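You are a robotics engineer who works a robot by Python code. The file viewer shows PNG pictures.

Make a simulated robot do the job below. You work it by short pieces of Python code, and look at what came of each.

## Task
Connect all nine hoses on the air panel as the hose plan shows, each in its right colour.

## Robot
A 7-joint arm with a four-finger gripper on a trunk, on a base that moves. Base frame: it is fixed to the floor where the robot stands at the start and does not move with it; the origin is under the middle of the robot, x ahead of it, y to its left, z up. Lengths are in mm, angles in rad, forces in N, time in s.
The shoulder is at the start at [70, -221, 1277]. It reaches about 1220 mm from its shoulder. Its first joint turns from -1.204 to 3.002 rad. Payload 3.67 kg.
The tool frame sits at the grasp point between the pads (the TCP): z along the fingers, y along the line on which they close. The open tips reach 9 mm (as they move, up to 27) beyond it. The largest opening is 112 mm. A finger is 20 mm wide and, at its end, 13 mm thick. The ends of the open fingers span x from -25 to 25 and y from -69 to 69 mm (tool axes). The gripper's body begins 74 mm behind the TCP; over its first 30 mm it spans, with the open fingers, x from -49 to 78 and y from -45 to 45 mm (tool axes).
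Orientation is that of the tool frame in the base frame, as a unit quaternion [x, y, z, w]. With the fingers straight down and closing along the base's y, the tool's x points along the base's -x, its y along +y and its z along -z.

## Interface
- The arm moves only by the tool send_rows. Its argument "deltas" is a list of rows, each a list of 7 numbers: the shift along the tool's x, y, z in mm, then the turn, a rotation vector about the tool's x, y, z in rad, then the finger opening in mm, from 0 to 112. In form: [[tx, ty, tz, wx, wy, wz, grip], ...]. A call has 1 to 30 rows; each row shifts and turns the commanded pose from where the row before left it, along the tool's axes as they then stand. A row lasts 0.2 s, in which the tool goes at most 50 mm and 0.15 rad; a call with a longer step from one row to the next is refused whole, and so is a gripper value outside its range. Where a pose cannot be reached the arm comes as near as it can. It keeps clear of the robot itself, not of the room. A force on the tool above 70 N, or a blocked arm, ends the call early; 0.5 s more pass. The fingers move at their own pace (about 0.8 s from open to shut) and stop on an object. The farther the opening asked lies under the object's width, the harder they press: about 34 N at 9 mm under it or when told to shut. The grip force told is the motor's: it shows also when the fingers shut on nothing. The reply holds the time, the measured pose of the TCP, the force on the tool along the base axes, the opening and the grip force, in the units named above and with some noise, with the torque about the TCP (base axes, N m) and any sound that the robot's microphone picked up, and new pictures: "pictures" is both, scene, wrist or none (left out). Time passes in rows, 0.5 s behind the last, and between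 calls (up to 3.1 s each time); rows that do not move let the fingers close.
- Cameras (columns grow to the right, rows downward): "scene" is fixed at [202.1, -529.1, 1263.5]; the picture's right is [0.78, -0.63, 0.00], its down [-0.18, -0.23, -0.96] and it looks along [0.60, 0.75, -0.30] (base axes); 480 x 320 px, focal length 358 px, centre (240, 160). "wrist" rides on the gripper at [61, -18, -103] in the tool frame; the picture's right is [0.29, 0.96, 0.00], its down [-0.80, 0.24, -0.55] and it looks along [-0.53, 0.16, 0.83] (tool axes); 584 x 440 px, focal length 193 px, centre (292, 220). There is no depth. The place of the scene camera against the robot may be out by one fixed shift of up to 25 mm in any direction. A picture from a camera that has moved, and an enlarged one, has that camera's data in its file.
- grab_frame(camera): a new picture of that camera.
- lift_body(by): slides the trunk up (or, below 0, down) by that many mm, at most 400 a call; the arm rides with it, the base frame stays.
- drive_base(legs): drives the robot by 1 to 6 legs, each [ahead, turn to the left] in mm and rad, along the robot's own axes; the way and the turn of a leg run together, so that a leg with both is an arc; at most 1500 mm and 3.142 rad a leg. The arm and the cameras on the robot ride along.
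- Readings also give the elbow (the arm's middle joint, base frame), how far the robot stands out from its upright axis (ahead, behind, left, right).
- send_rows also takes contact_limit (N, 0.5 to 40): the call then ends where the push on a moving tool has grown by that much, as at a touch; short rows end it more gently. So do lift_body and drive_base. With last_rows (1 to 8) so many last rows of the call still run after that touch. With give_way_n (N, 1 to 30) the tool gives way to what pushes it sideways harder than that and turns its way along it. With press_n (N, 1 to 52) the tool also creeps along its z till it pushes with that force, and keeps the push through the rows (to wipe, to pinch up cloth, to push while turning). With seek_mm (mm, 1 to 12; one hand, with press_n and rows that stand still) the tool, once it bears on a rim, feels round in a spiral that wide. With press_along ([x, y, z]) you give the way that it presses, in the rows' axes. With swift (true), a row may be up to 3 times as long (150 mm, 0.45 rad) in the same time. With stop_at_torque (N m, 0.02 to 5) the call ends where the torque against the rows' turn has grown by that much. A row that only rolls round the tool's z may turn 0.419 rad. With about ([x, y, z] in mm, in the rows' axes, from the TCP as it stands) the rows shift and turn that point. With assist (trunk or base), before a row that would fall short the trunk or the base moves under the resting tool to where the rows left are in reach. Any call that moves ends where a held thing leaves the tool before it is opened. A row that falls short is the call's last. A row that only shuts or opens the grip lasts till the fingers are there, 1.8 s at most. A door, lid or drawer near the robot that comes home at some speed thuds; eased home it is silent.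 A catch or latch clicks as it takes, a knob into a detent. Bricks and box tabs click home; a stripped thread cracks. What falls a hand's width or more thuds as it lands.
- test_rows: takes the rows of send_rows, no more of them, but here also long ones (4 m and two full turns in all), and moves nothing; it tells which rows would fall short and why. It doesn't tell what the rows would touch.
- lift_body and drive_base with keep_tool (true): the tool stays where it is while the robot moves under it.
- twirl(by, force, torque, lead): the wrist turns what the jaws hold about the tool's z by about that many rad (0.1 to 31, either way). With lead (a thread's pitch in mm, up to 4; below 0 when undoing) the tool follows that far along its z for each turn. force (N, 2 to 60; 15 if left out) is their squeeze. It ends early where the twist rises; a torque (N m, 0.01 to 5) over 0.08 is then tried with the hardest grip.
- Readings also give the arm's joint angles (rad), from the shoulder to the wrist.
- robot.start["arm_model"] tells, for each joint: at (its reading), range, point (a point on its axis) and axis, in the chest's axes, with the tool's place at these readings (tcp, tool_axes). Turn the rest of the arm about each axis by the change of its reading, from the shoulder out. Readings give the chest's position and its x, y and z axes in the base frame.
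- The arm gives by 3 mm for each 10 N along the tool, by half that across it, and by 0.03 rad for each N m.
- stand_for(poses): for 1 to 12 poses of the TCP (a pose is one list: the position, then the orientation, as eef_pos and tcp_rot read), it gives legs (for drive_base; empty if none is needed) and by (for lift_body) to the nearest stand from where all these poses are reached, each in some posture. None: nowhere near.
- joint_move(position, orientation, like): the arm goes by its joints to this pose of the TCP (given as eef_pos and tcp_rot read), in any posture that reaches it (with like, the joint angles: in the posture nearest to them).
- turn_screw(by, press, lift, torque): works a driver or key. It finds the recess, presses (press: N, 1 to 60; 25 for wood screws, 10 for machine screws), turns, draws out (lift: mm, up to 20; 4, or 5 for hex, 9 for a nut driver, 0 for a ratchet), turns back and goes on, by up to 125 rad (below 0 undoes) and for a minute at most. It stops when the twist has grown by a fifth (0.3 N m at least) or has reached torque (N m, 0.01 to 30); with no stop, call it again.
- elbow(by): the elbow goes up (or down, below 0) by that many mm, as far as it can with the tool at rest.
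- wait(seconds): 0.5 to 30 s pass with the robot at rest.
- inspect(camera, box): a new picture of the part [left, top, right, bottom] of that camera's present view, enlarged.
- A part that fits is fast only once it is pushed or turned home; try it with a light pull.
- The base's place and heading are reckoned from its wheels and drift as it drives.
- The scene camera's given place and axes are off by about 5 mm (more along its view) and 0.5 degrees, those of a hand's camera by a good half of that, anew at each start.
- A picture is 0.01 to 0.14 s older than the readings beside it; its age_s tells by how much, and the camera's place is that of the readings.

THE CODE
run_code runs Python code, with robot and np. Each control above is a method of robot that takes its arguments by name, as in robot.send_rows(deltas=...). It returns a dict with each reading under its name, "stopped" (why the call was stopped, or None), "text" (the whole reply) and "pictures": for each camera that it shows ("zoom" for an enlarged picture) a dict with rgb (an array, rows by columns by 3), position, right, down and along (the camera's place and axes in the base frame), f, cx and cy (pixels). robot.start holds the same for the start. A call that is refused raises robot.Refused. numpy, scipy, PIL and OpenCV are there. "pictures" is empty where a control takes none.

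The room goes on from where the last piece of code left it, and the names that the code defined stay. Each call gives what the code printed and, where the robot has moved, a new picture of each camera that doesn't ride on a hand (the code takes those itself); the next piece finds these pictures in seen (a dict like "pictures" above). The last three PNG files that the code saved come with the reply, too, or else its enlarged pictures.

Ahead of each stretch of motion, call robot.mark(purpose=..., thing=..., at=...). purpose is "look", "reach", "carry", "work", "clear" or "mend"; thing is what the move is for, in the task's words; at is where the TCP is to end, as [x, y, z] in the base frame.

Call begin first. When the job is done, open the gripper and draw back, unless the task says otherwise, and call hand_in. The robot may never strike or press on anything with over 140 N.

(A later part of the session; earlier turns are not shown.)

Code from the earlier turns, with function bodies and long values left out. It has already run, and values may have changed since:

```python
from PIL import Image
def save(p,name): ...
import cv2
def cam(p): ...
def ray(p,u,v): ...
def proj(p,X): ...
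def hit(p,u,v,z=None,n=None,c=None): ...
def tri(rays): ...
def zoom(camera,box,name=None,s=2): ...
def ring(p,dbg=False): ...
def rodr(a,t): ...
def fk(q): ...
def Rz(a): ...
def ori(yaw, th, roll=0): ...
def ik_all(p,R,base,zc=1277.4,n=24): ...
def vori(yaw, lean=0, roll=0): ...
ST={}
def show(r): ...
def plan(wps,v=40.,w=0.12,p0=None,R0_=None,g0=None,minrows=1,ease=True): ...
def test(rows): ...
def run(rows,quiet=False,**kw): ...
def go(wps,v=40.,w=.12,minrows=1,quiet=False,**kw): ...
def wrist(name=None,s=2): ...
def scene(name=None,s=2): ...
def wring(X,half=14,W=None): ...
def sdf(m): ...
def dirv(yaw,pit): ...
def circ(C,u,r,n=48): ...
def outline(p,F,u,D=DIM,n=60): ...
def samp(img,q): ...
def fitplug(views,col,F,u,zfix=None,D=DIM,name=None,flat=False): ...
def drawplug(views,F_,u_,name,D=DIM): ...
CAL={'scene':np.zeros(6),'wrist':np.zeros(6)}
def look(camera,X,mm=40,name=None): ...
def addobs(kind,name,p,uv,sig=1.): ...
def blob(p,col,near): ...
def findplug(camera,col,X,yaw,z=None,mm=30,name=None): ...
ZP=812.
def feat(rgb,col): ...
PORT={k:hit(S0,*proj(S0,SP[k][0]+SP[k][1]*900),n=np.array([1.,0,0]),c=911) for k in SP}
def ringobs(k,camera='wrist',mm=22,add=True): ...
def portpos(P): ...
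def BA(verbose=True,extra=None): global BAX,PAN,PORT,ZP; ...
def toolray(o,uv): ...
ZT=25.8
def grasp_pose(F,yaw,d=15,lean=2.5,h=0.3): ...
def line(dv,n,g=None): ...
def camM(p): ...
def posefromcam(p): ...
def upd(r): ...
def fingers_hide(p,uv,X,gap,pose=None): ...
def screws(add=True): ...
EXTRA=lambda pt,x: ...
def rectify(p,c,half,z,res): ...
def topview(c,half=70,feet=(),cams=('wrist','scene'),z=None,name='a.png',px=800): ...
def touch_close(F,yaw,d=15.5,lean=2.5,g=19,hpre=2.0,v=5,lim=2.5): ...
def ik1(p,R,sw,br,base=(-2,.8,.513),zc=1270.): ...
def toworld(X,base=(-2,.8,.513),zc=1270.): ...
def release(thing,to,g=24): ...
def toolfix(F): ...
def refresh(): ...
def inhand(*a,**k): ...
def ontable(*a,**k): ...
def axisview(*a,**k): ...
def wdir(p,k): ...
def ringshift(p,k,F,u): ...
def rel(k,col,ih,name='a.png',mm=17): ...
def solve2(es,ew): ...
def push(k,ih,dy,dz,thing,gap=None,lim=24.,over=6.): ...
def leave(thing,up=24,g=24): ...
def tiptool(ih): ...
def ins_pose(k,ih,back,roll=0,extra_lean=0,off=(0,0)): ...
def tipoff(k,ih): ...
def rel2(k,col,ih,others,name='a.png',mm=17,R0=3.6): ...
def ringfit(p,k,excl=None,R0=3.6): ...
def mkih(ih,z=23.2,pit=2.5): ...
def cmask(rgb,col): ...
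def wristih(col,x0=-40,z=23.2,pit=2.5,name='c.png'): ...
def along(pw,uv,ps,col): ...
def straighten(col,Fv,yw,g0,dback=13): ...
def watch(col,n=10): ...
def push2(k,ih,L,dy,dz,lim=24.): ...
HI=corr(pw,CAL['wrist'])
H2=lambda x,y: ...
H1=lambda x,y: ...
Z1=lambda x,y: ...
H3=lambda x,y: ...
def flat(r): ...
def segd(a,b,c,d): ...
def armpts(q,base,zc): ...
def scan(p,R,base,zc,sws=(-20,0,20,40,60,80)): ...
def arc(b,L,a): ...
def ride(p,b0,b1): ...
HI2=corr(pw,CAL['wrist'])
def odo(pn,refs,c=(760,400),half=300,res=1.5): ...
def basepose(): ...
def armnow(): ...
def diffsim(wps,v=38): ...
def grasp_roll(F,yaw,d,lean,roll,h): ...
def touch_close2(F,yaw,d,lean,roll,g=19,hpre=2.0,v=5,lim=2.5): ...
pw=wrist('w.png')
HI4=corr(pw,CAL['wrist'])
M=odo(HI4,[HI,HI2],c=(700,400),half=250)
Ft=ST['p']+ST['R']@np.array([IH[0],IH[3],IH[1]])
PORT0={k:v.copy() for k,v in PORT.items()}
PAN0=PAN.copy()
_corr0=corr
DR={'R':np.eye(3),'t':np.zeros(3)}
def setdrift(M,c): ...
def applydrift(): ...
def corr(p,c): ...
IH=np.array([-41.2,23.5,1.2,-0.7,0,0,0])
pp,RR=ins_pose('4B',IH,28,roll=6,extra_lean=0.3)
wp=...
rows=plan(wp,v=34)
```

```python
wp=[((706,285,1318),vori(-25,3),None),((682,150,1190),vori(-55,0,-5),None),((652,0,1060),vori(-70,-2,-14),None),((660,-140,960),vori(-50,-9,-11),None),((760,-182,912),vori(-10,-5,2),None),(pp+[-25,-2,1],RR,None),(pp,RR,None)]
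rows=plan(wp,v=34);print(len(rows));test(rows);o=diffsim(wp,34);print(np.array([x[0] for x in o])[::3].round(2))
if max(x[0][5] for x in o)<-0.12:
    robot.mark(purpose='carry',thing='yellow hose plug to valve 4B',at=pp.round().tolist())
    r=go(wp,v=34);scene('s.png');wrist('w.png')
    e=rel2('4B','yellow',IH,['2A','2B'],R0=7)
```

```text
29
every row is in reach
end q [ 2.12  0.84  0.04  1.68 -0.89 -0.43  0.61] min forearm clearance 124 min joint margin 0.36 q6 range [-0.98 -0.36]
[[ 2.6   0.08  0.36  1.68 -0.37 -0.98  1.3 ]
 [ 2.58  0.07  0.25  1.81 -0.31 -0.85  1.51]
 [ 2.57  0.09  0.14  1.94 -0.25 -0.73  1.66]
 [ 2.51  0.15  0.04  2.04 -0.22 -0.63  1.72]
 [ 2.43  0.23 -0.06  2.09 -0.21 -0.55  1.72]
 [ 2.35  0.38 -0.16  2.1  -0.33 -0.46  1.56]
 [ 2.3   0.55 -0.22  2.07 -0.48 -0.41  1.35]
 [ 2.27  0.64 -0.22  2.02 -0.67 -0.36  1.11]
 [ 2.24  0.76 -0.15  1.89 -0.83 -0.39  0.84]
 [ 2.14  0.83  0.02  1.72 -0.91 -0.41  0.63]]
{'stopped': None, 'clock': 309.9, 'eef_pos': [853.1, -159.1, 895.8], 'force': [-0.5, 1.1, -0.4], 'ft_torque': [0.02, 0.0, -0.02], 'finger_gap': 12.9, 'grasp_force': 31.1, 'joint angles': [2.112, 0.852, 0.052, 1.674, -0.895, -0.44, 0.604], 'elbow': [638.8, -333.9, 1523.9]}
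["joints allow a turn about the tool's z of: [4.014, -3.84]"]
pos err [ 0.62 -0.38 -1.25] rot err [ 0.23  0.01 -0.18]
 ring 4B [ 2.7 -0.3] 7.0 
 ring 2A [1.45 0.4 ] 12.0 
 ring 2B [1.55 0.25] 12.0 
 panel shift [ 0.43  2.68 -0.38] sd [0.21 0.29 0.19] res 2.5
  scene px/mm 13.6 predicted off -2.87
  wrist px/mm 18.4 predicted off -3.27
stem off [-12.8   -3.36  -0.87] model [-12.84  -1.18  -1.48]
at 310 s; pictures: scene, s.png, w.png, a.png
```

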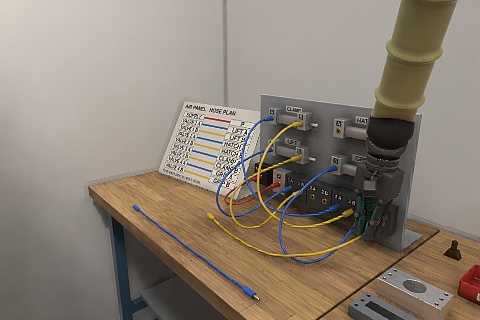

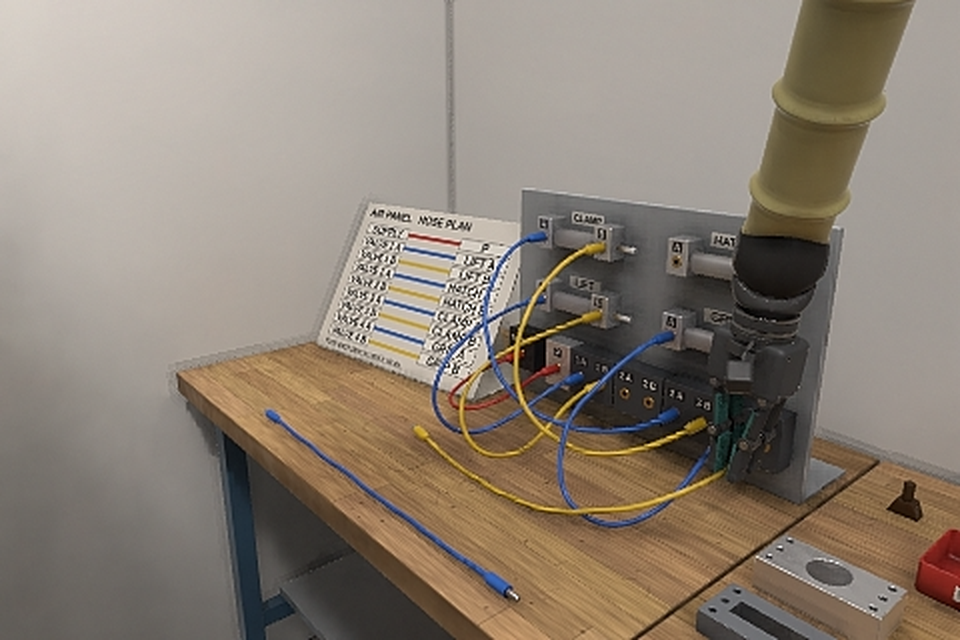

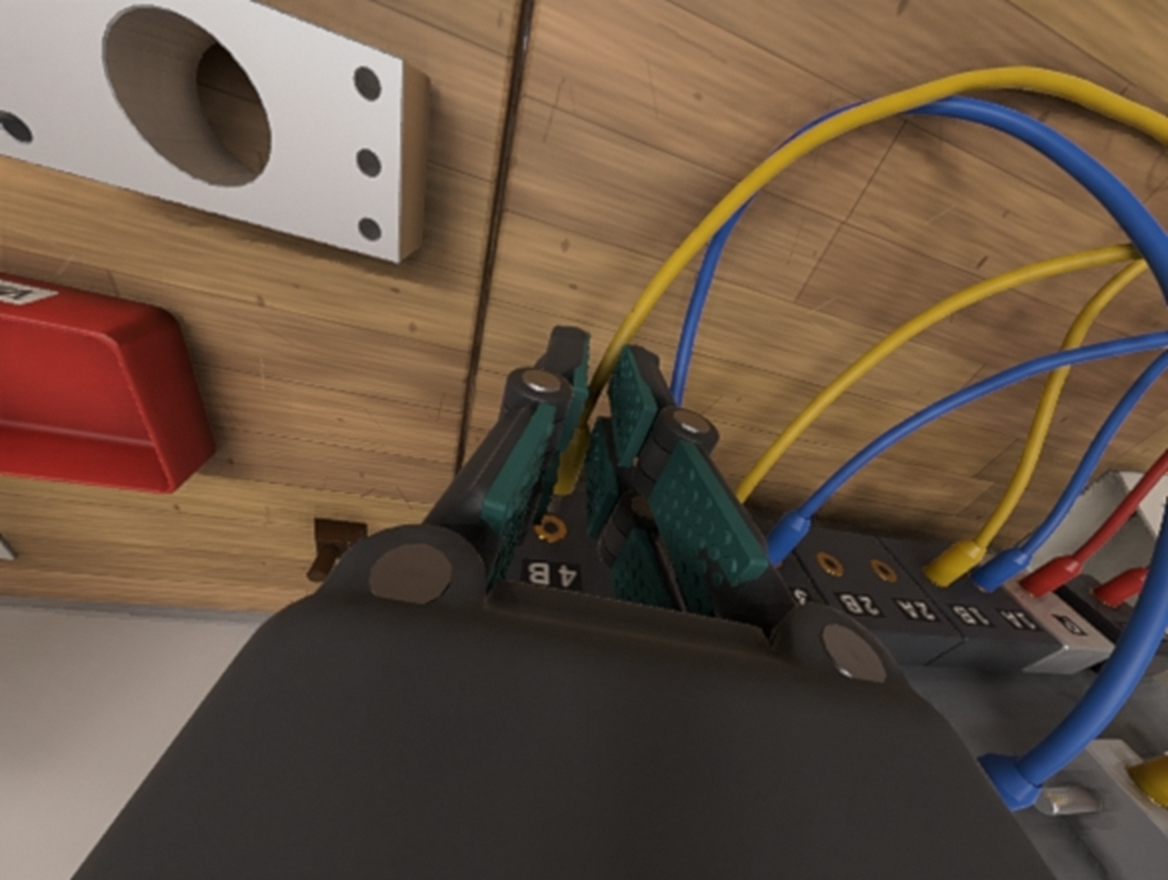

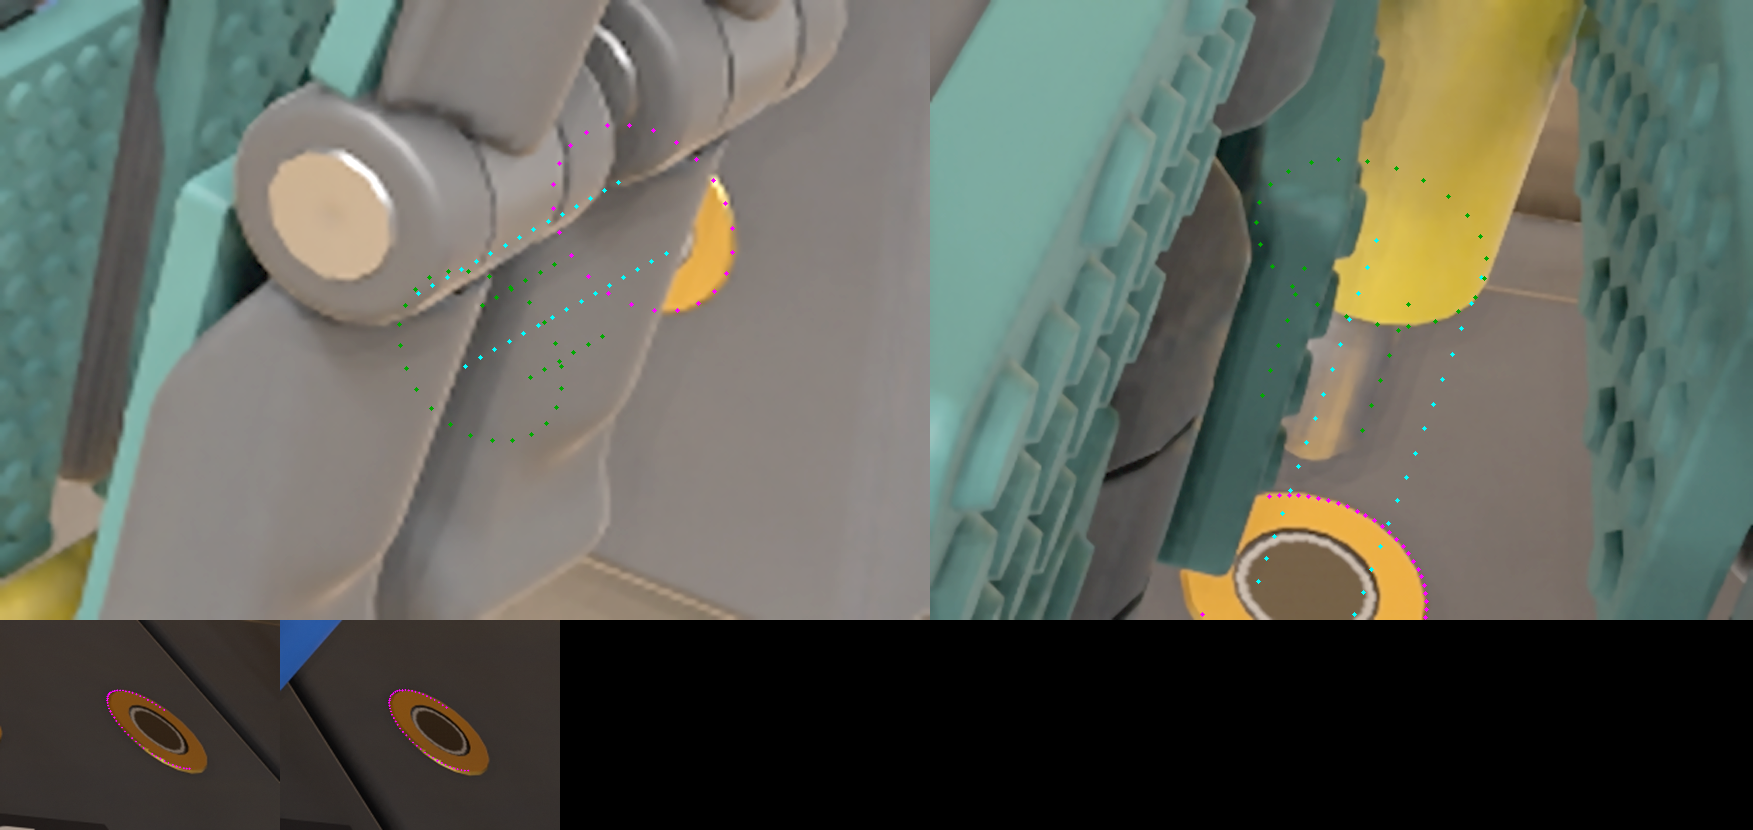

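```python
DR['t']=DR['t']+np.array([0.3,2.2,0]);applydrift()
r=push('4B',IH,2.9,0.7,'yellow hose plug into valve 4B',gap=12.8,over=5.5)
look('wrist',PORT['4B']-[5,0,0],25,'a.png')
```

```text
entered [ 3.93 -1.62 -1.61] moved [17.06  1.76 -0.12] [-2.6, -1.6, -1.6] None
{'stopped': None, 'clock': 313.1, 'eef_pos': [882.7, -156.6, 896.5], 'force': [-16.2, 1.5, 0.5], 'ft_torque': [0.04, 0.35, 0.02], 'finger_gap': 12.9, 'grasp_force': 31.4, 'joint angles': [2.065, 0.862, 0.122, 1.587, -0.848, -0.517, 0.543], 'elbow': [644.1, -335.2, 1506.7]}
["joints allow a turn about the tool's z of: [3.84, -3.665]", 'heard: snap']
tip-port [15.65 -1.41 -2.27]
at 313 s; pictures: scene, a.png
```

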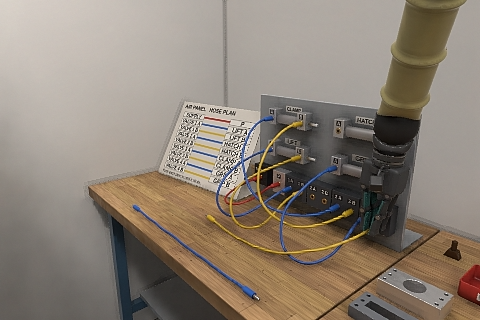

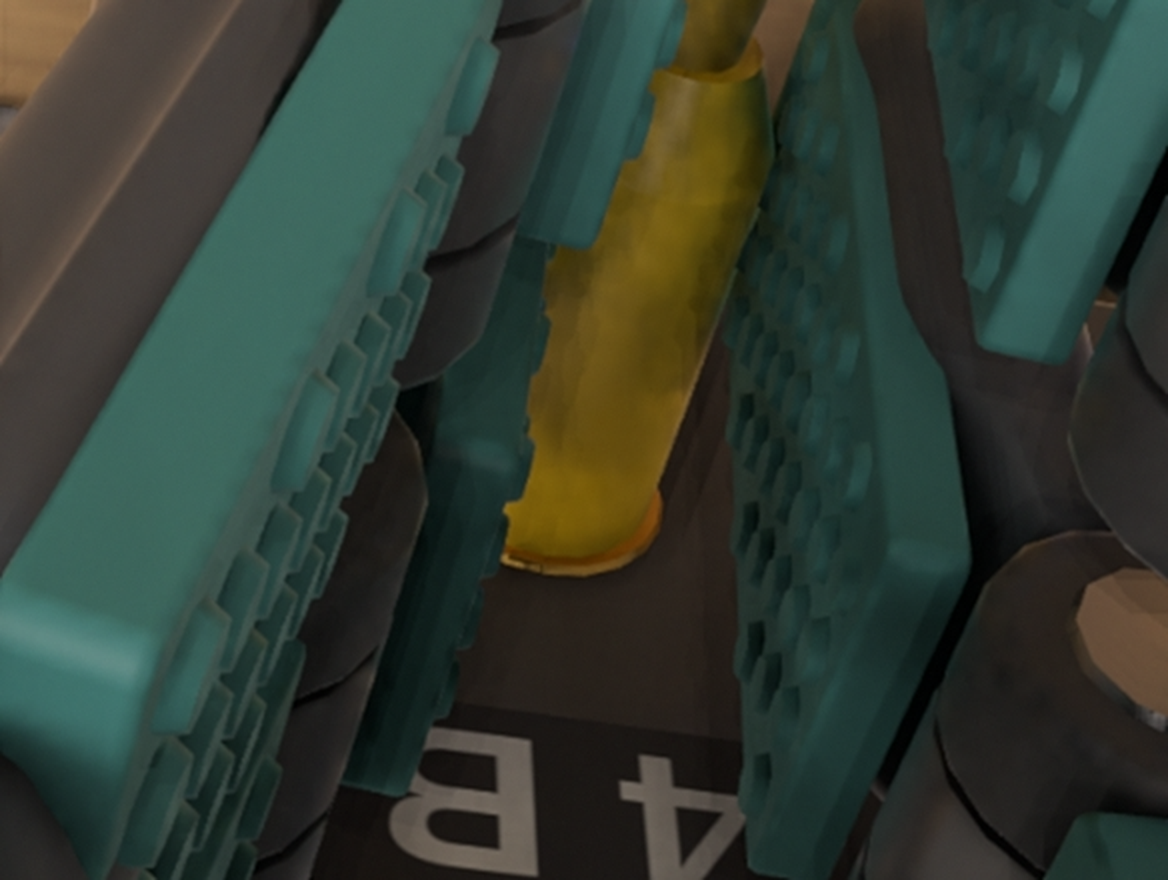

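```python
w0=leave('yellow hose at valve 4B')
ps=corr(scene('s.png'),CAL['scene'])
X=hit(ps,211,218,ZP);print(X)
F,u,q,p=findplug('scene','yellow',X,85,name='b.png');yaw=np.degrees(np.arctan2(u[1],u[0]));print(F,yaw,q)
g2,R2=grasp_pose(F,yaw,d=14)
topview((F[0],F[1]-45),90,feet=[(g2,R2,20)],cams=('scene',))
# outermost points of the loops from two views
H4=_corr0(HI4['raw'],CAL['wrist'])
for nm,a,b in[('LA',(494,194),(436,400)),('LB',(454,194),(463,425))]: print(nm,tri([ray(H4,a[0]/2,a[1]/2),ray(ps,b[0]/2,b[1]/2)]))
```

```text
[708.03 235.05 807.  ]
[707.01 245.46 807.  ] 83.89330965081183 0.43333333333333335
LA (array([692.81, 178.95, 884.46]), [0.96757939271923, 0.967579392719251])
LB (array([695.46, 123.11, 868.51]), [0.0300634993162294, 0.030063499316273768])
at 314 s; pictures: scene, s.png, b.png, a.png
```

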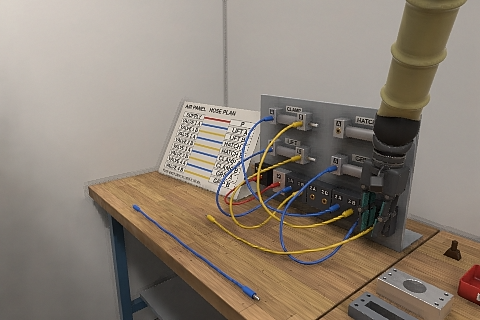

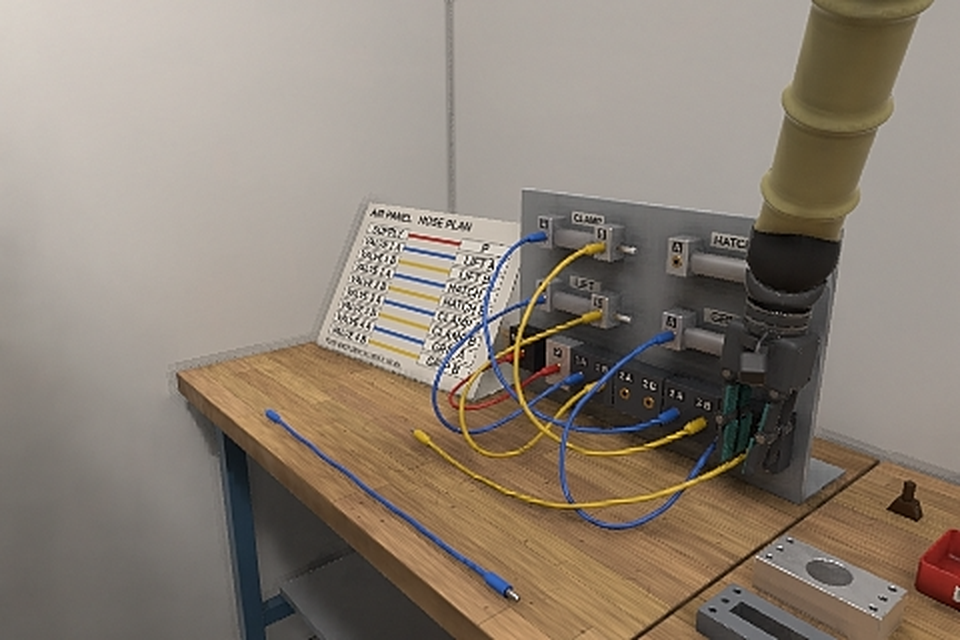

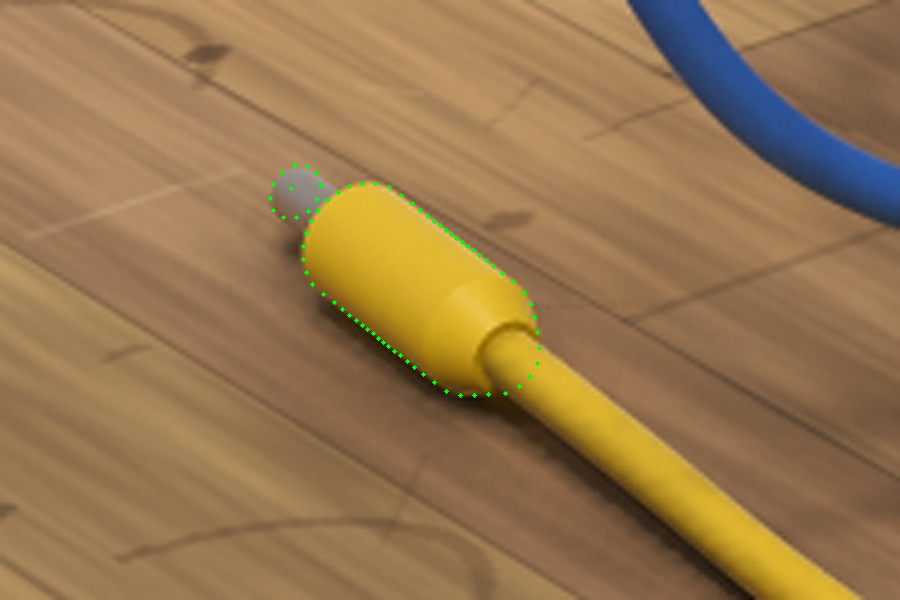

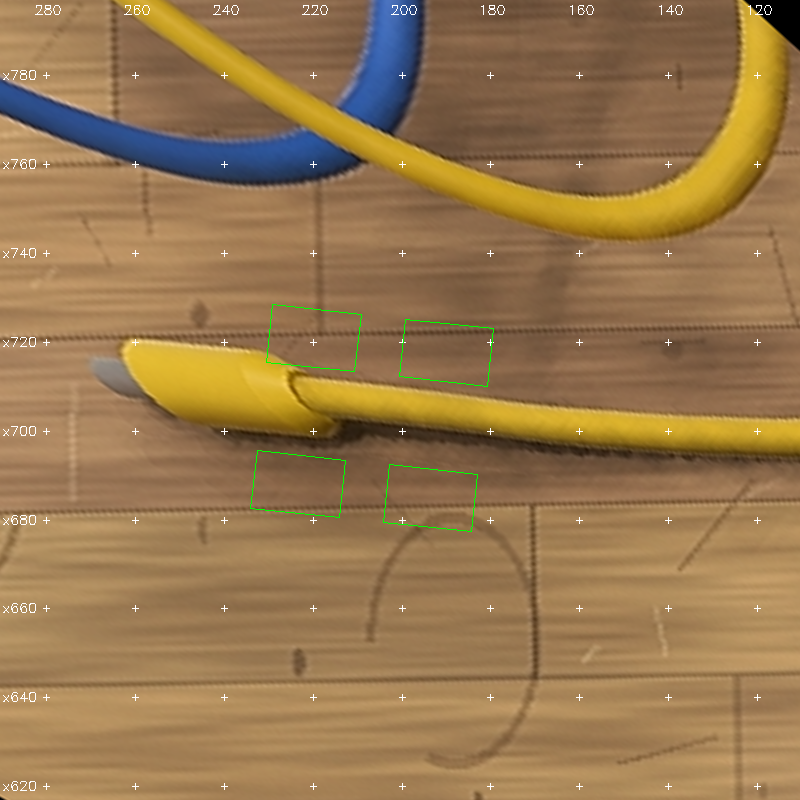

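```python
gp,gR=grasp_roll(F,yaw,12,2.5,-2,27)
wp=[w0,((838,-165,950),vori(2,1,5),26),((740,-165,1000),vori(15,-6,3),26),((630,-20,1005),vori(55,-6,10),26),((608,170,925),vori(80,0,10),26),(gp+[-62,8,8],vori(yaw,2.5,3),26),(gp,gR,26)]
rows=plan(wp,v=38);print(len(rows));test(rows);o=diffsim(wp,38);print(np.array([x[0] for x in o])[::2].round(2))
```

```text
22
every row is in reach
end q [ 1.9   0.27  0.35  1.76 -1.34 -0.41  0.21] min forearm clearance 95 min joint margin 0.35 q6 range [-0.62 -0.4 ]
[[ 2.11  0.86  0.09  1.62 -0.86 -0.5   0.56]
 [ 2.28  0.84 -0.05  1.78 -0.92 -0.49  0.6 ]
 [ 2.43  0.82 -0.13  1.94 -0.96 -0.57  0.54]
 [ 2.47  0.82 -0.14  2.04 -1.02 -0.6   0.43]
 [ 2.44  0.79 -0.05  2.13 -1.08 -0.59  0.35]
 [ 2.36  0.74  0.09  2.16 -1.1  -0.61  0.27]
 [ 2.26  0.66  0.22  2.15 -1.11 -0.6   0.21]
 [ 2.14  0.55  0.34  2.09 -1.13 -0.56  0.19]
 [ 2.01  0.45  0.43  1.99 -1.16 -0.54  0.13]
 [ 1.92  0.3   0.41  1.87 -1.27 -0.44  0.21]
 [ 1.9   0.27  0.36  1.79 -1.34 -0.41  0.23]]
at 314 s; pictures: scene
```

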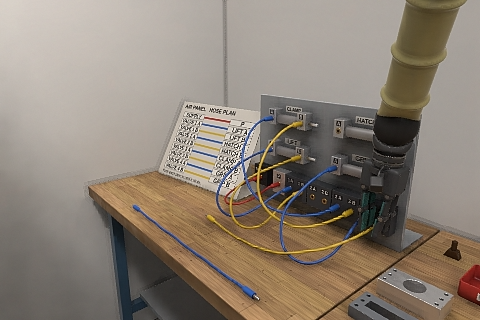

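```python
robot.mark(purpose='reach',thing='free plug of the yellow hose',at=(gp-[0,0,27]).round().tolist())
r=go(wp,v=38)
F,yaw=ontable('yellow',F,yaw,name='a.png');wrist('w.png');look('scene',ST['p']+[20,0,40],130,'s.png')
```

```text
{'stopped': None, 'clock': 319.0, 'eef_pos': [697.8, 205.9, 858.6], 'force': [0.8, -0.5, -0.5], 'ft_torque': [-0.04, 0.01, -0.03], 'finger_gap': 25.6, 'grasp_force': 0.0, 'joint angles': [1.906, 0.274, 0.353, 1.768, -1.326, -0.414, 0.199], 'elbow': [661.0, -21.3, 1507.3]}
["joints allow a turn about the tool's z of: [4.887, -3.142]"]
pos err [-3.86  0.62  2.95] rot err [-0.06  0.18  0.06]
plug [706.62 221.14 807.  ] yaw 94.7 pitch 0.0 q 0.36 [59] tool [-11.34  -5.22  52.74]
at 319 s; pictures: scene, a.png, w.png, s.png
```

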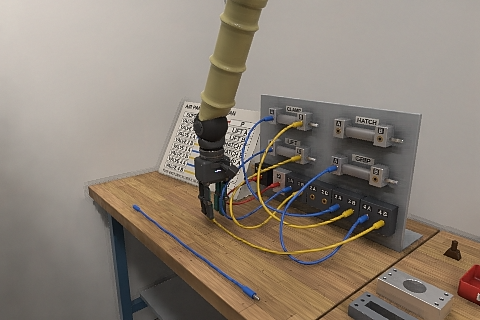

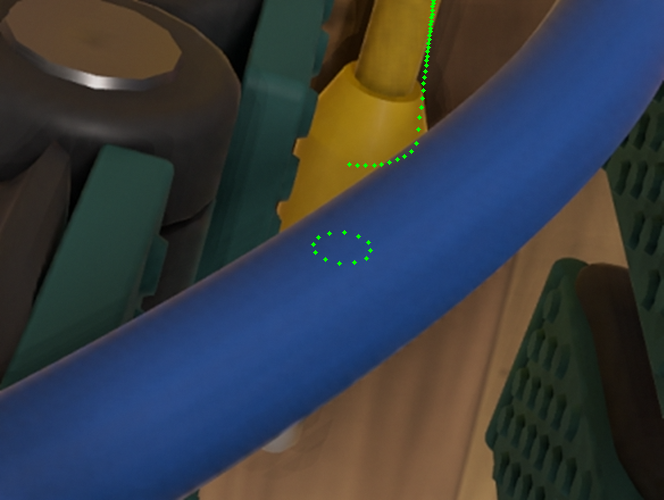

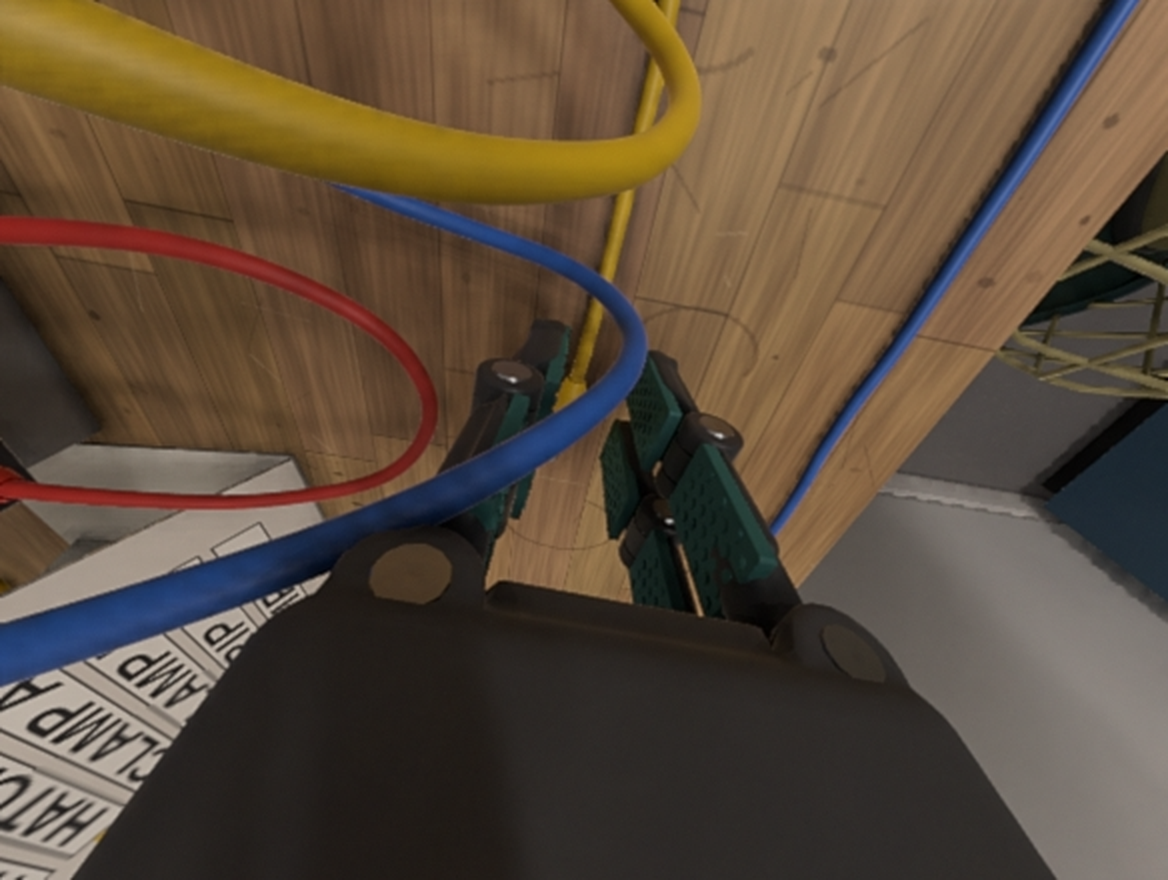

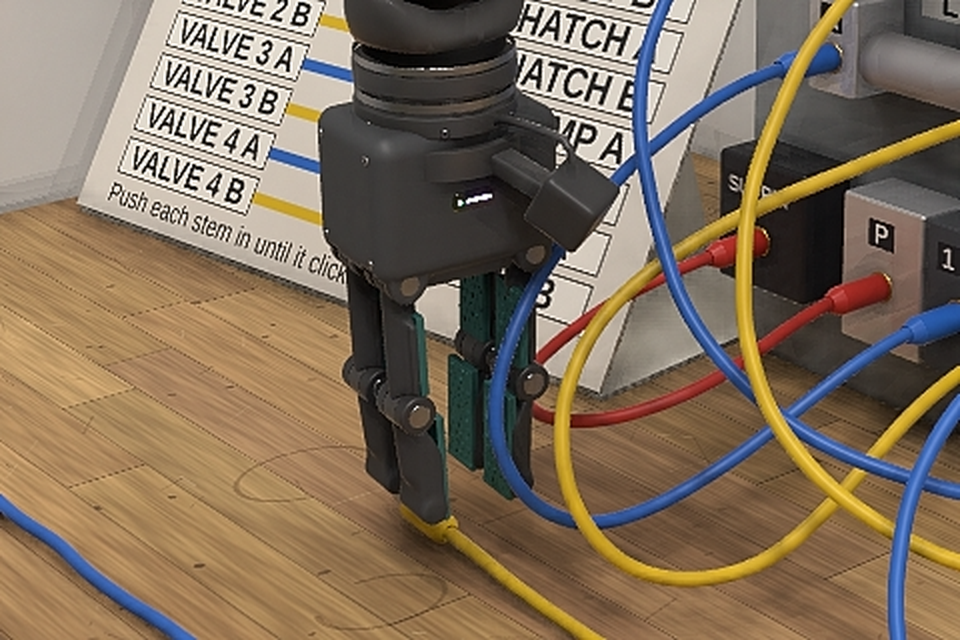

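```python
F=np.array([707.0,245.5,807.]);yaw=83.9;u=dirv(np.radians(yaw),0)
p=look('wrist',F-u*12,30);k=2;im=cv2.resize(p['rgb'],None,fx=k,fy=k,interpolation=cv2.INTER_CUBIC)
for q in np.vstack([outline(p,F,u,n=120),proj(p,circ(F+u*13.5,u,3,12)),proj(p,circ(F-u*32,u,4.2,16))]): cv2.circle(im,(int(q[0]*k),int(q[1]*k)),2,(0,255,0),-1)
Image.fromarray(im).save('a.png')
J=np.stack([proj(p,F-u*32+e)-proj(p,F-u*32) for e in np.eye(3)[:2]],1)*k;print(J);print(np.stack([proj(p,F+u*14+e)-proj(p,F+u*14) for e in np.eye(3)[:2]],1)*k)
```

```text
[[-15.34  -2.76]
 [ -2.93  13.83]]
[[-13.37  -1.89]
 [ -2.35  10.43]]
at 319 s; pictures: a.png
```

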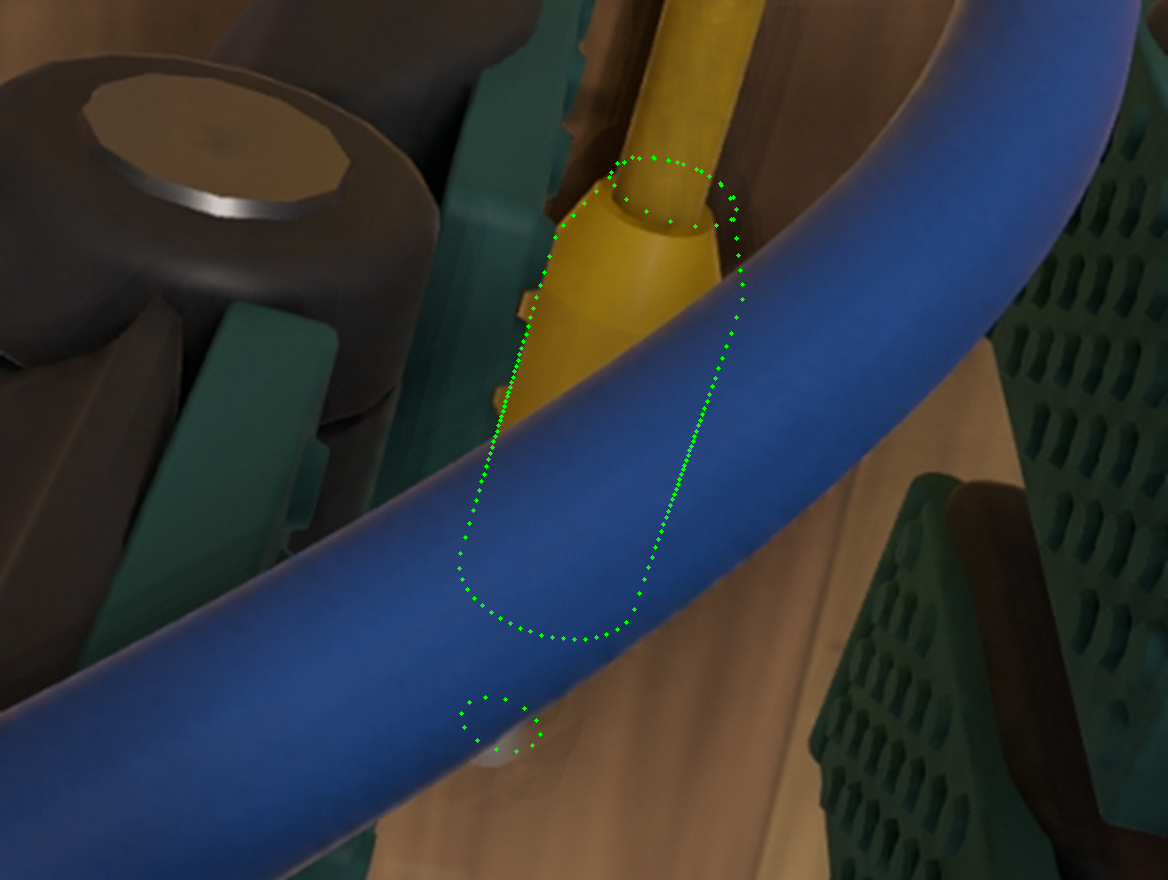

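```python
F=np.array([707.7,246.2,807.]);yaw=84.2
r=touch_close2(toolfix(F)+[-1.3,0,0],yaw,12.5,2.5,0.,g=21.5)
print('plug in tool by table',ST['R'].T@(F-ST['p']))
look('scene',F+[0,-15,0],35,'a.png');wrist('w.png')
```

```text
{'stopped': None, 'clock': 322.2, 'eef_pos': [703.5, 206.9, 829.0], 'force': [-1.1, 0.5, 3.5], 'ft_torque': [0.03, -0.01, -0.01], 'finger_gap': 12.9, 'grasp_force': 32.6, 'joint angles': [1.84, 0.29, 0.372, 1.707, -1.292, -0.414, 0.133], 'elbow': [666.6, -23.8, 1476.5]}
["joints allow a turn about the tool's z of: [4.887, -3.142]", 'a touch in row 8; it went on from row 12']
vs plan [ 1.39 -0.98 -1.37]
plug in tool by table [-38.49  -0.41  21.91]
at 322 s; pictures: scene, a.png, w.png
```

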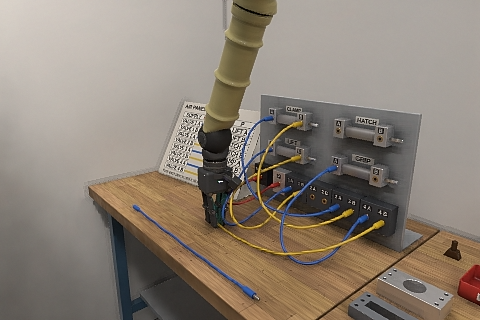

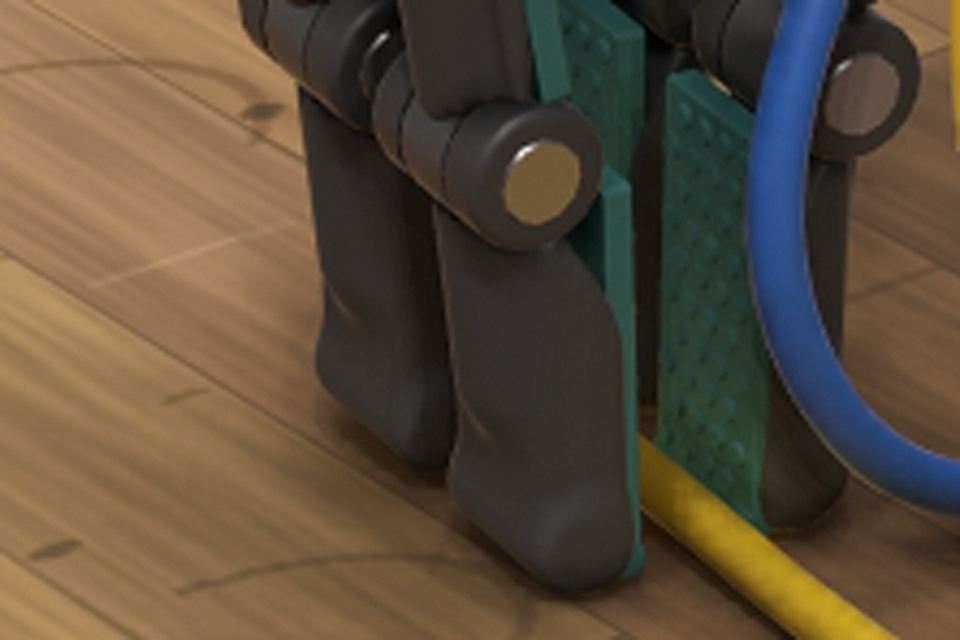

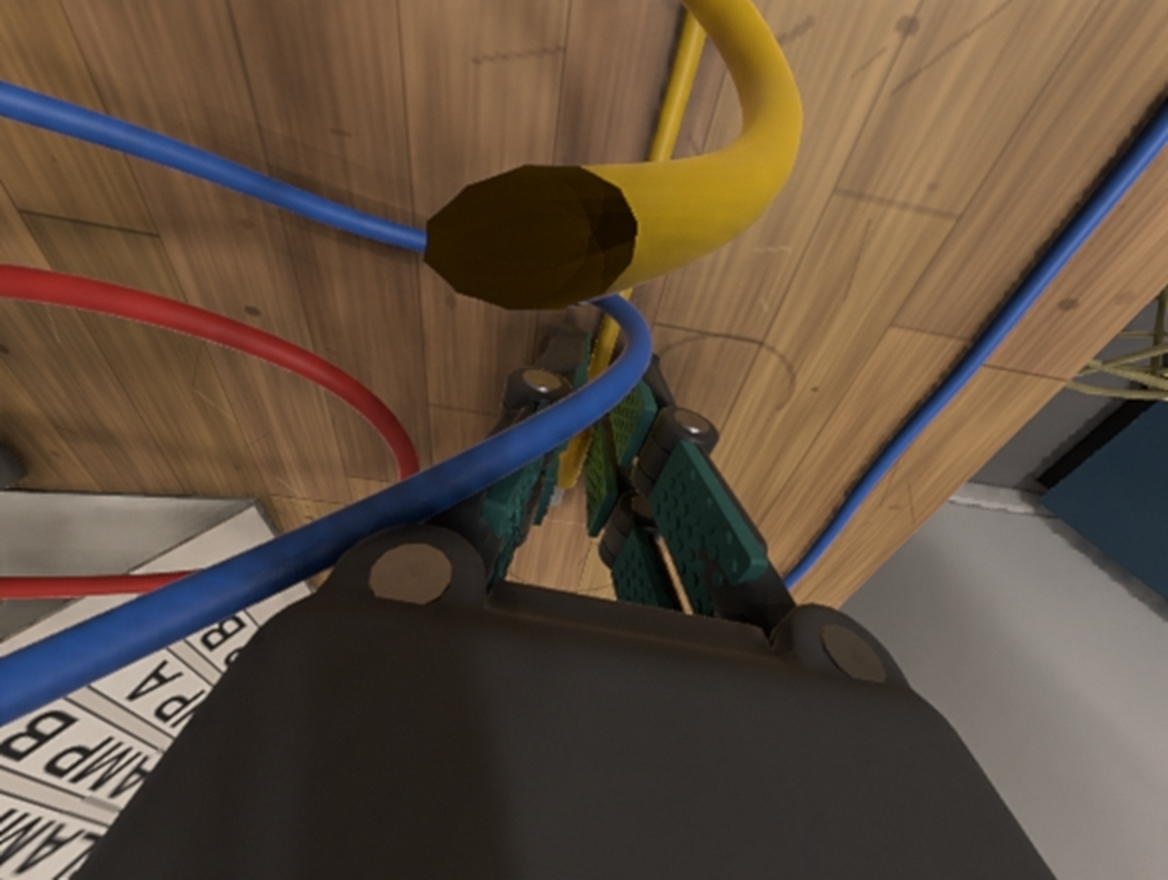

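```python
IH=wristih('yellow');p0=ST['p'].copy()
if abs(IH[0]+38.5)>2 or abs(IH[3]+.7)>.6: IH=np.array([-38.8,23.0,2.5,-.7,0,0,0])
pp,RR=ins_pose('GB',IH,27,roll=19,extra_lean=0.);print(pp,IH)
wp=[(p0+[-14,2,9],None,None),((640,200,855),vori(84,2.5,4),None),((612,130,950),vori(72,-2,9),None),((635,0,1055),vori(45,-7,10),None),((710,-130,1075),vori(15,-5,15),None),(pp+[-60,-6,25],vori(3,1,19),None),(pp+[-20,0,3],RR,None),(pp,RR,None)]
rows=plan(wp,v=34);print(len(rows));test(rows);o=diffsim(wp,34)
if max(x[0][5] for x in o)<-0.12:
    robot.mark(purpose='carry',thing='yellow hose plug to GRIP B',at=pp.round().tolist())
    r=go(wp,v=34);scene('s.png');IH2=wristih('yellow')
    e=rel2('GB','yellow',IH,['2A','2B'],R0=6)
```

```text
in hand [-37.29  -0.86]
[ 857.88 -132.09  995.81] [-37.29  23.2    2.5   -0.66   0.     0.     0.  ]
22
every row is in reach
end q [ 2.35  1.02  0.08  1.75 -0.82 -0.54  0.47] min forearm clearance 144 min joint margin 0.27 q6 range [-0.7  -0.39]
{'stopped': None, 'clock': 327.2, 'eef_pos': [858.6, -132.8, 996.6], 'force': [-1.0, -0.2, 0.1], 'ft_torque': [0.02, -0.02, -0.03], 'finger_gap': 12.9, 'grasp_force': 32.2, 'joint angles': [2.346, 1.016, 0.077, 1.74, -0.796, -0.541, 0.454], 'elbow': [584.7, -422.9, 1541.6]}
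["joints allow a turn about the tool's z of: [4.014, -3.665]"]
pos err [ 2.4  -0.97  0.83] rot err [-0.02 -0.02  0.03]
in hand [-37.63  -1.22]
 ring GB [-2.1  -0.35] 6.2 
 ring 2A [-2.6   0.15] 12.0 
 ring 2B [-1.   0.3] 2.0 not used
 panel shift [ 1.36 -1.44 -1.5 ] sd [0.28 0.35 0.35] res 1.0
  scene px/mm 13.7 predicted off 2.19
  wrist px/mm 18.6 predicted off 1.54
stem off [-10.96   0.3    2.35] model [-10.44  -1.02   0.82]
at 327 s; pictures: scene, s.png, c.png, a.png
```

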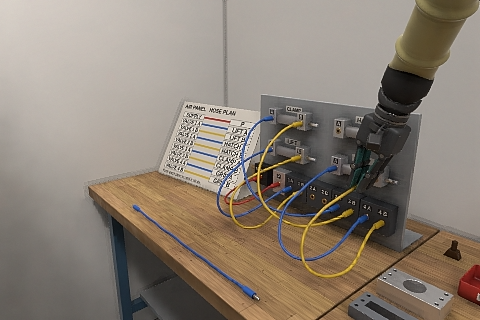

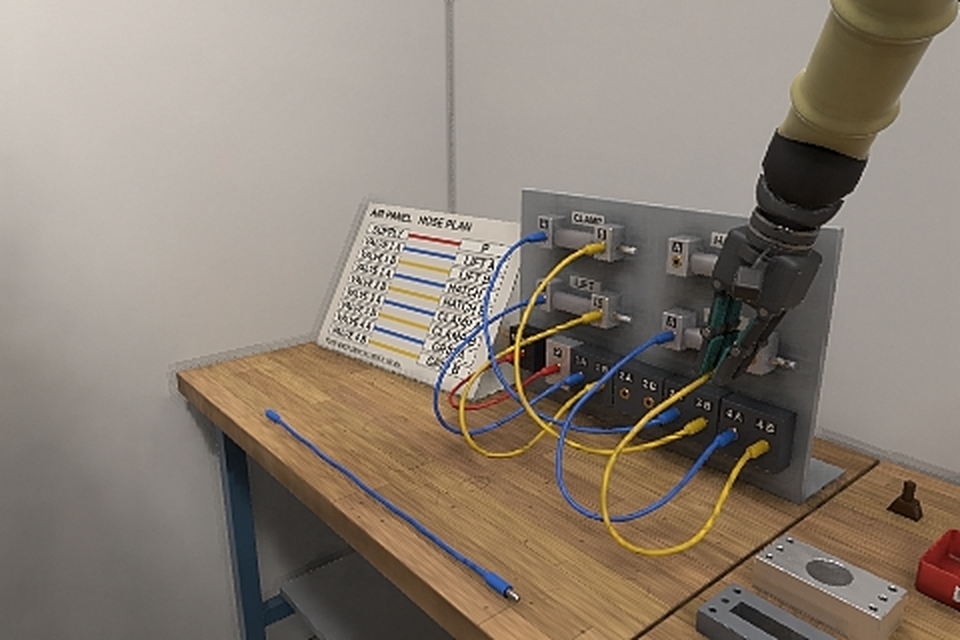

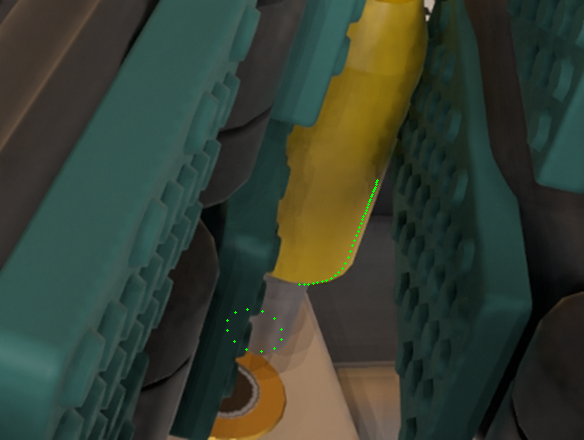

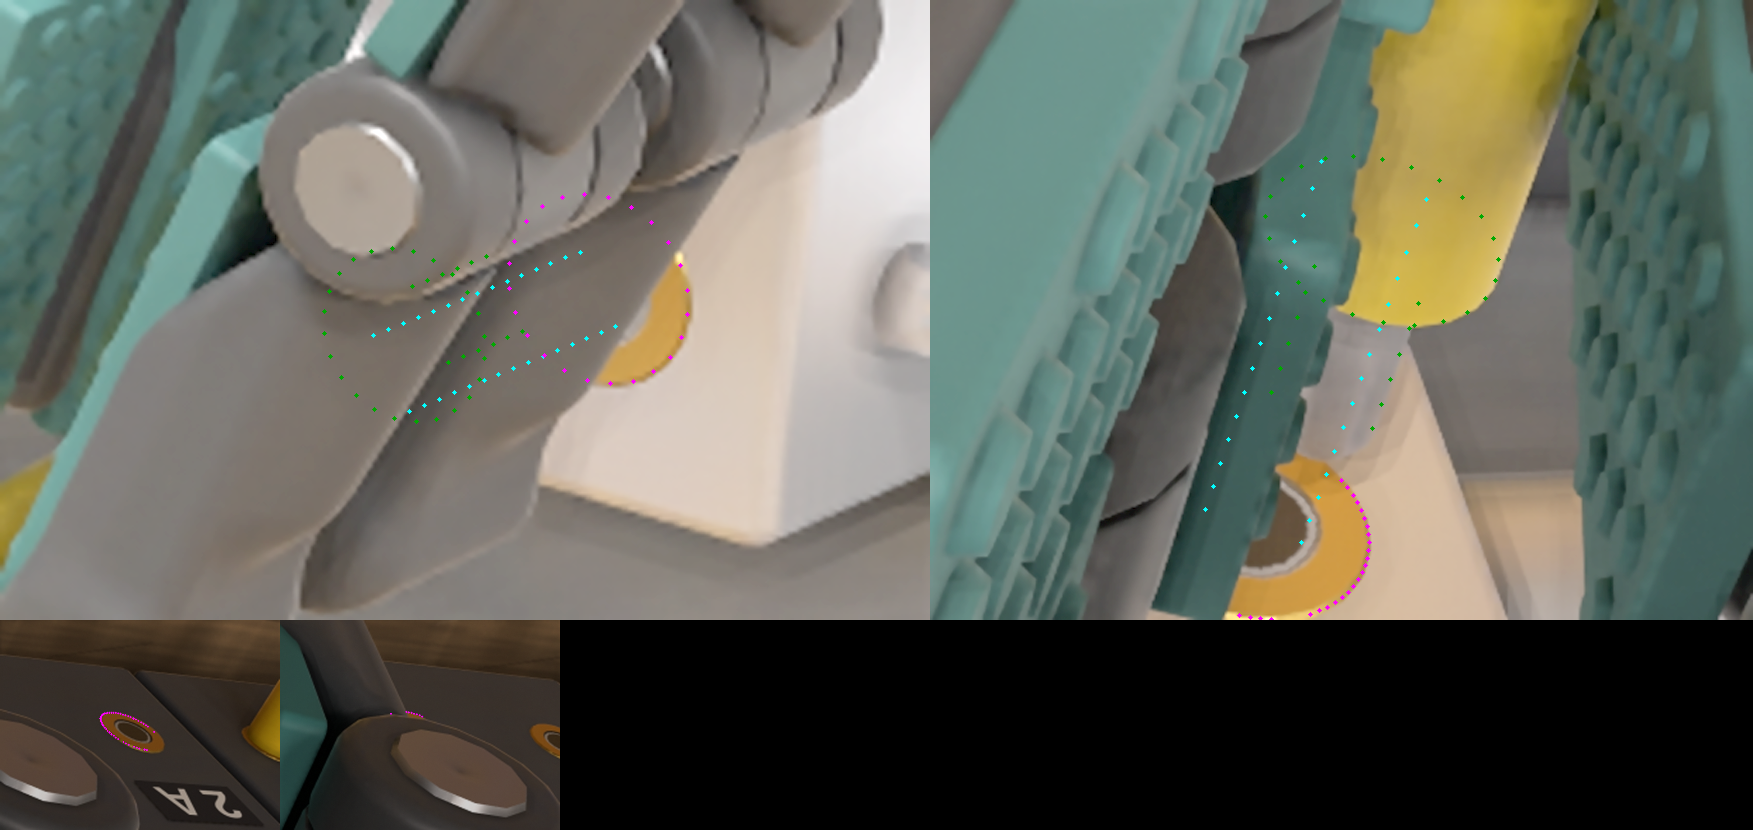

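```python
r=push('GB',IH,-0.4,-2.1,'yellow hose plug into GRIP B',gap=10.8,over=5.5)
look('wrist',PORT['GB']-[5,0,0],25,'a.png')
```

```text
entered [ 5.48 -1.18 -1.31] moved [15.92 -0.16 -2.13] [-3.1, -3.3, 1.3] None
{'stopped': None, 'clock': 330.3, 'eef_pos': [883.7, -133.7, 995.5], 'force': [-22.8, -3.0, -0.2], 'ft_torque': [-0.06, 0.43, 0.05], 'finger_gap': 12.9, 'grasp_force': 31.7, 'joint angles': [2.276, 1.012, 0.148, 1.653, -0.745, -0.606, 0.401], 'elbow': [596.7, -415.2, 1531.2]}
["joints allow a turn about the tool's z of: [4.014, -3.665]", 'heard: snap']
tip-port [13.78 -0.79 -1.45]
at 331 s; pictures: scene, a.png
```

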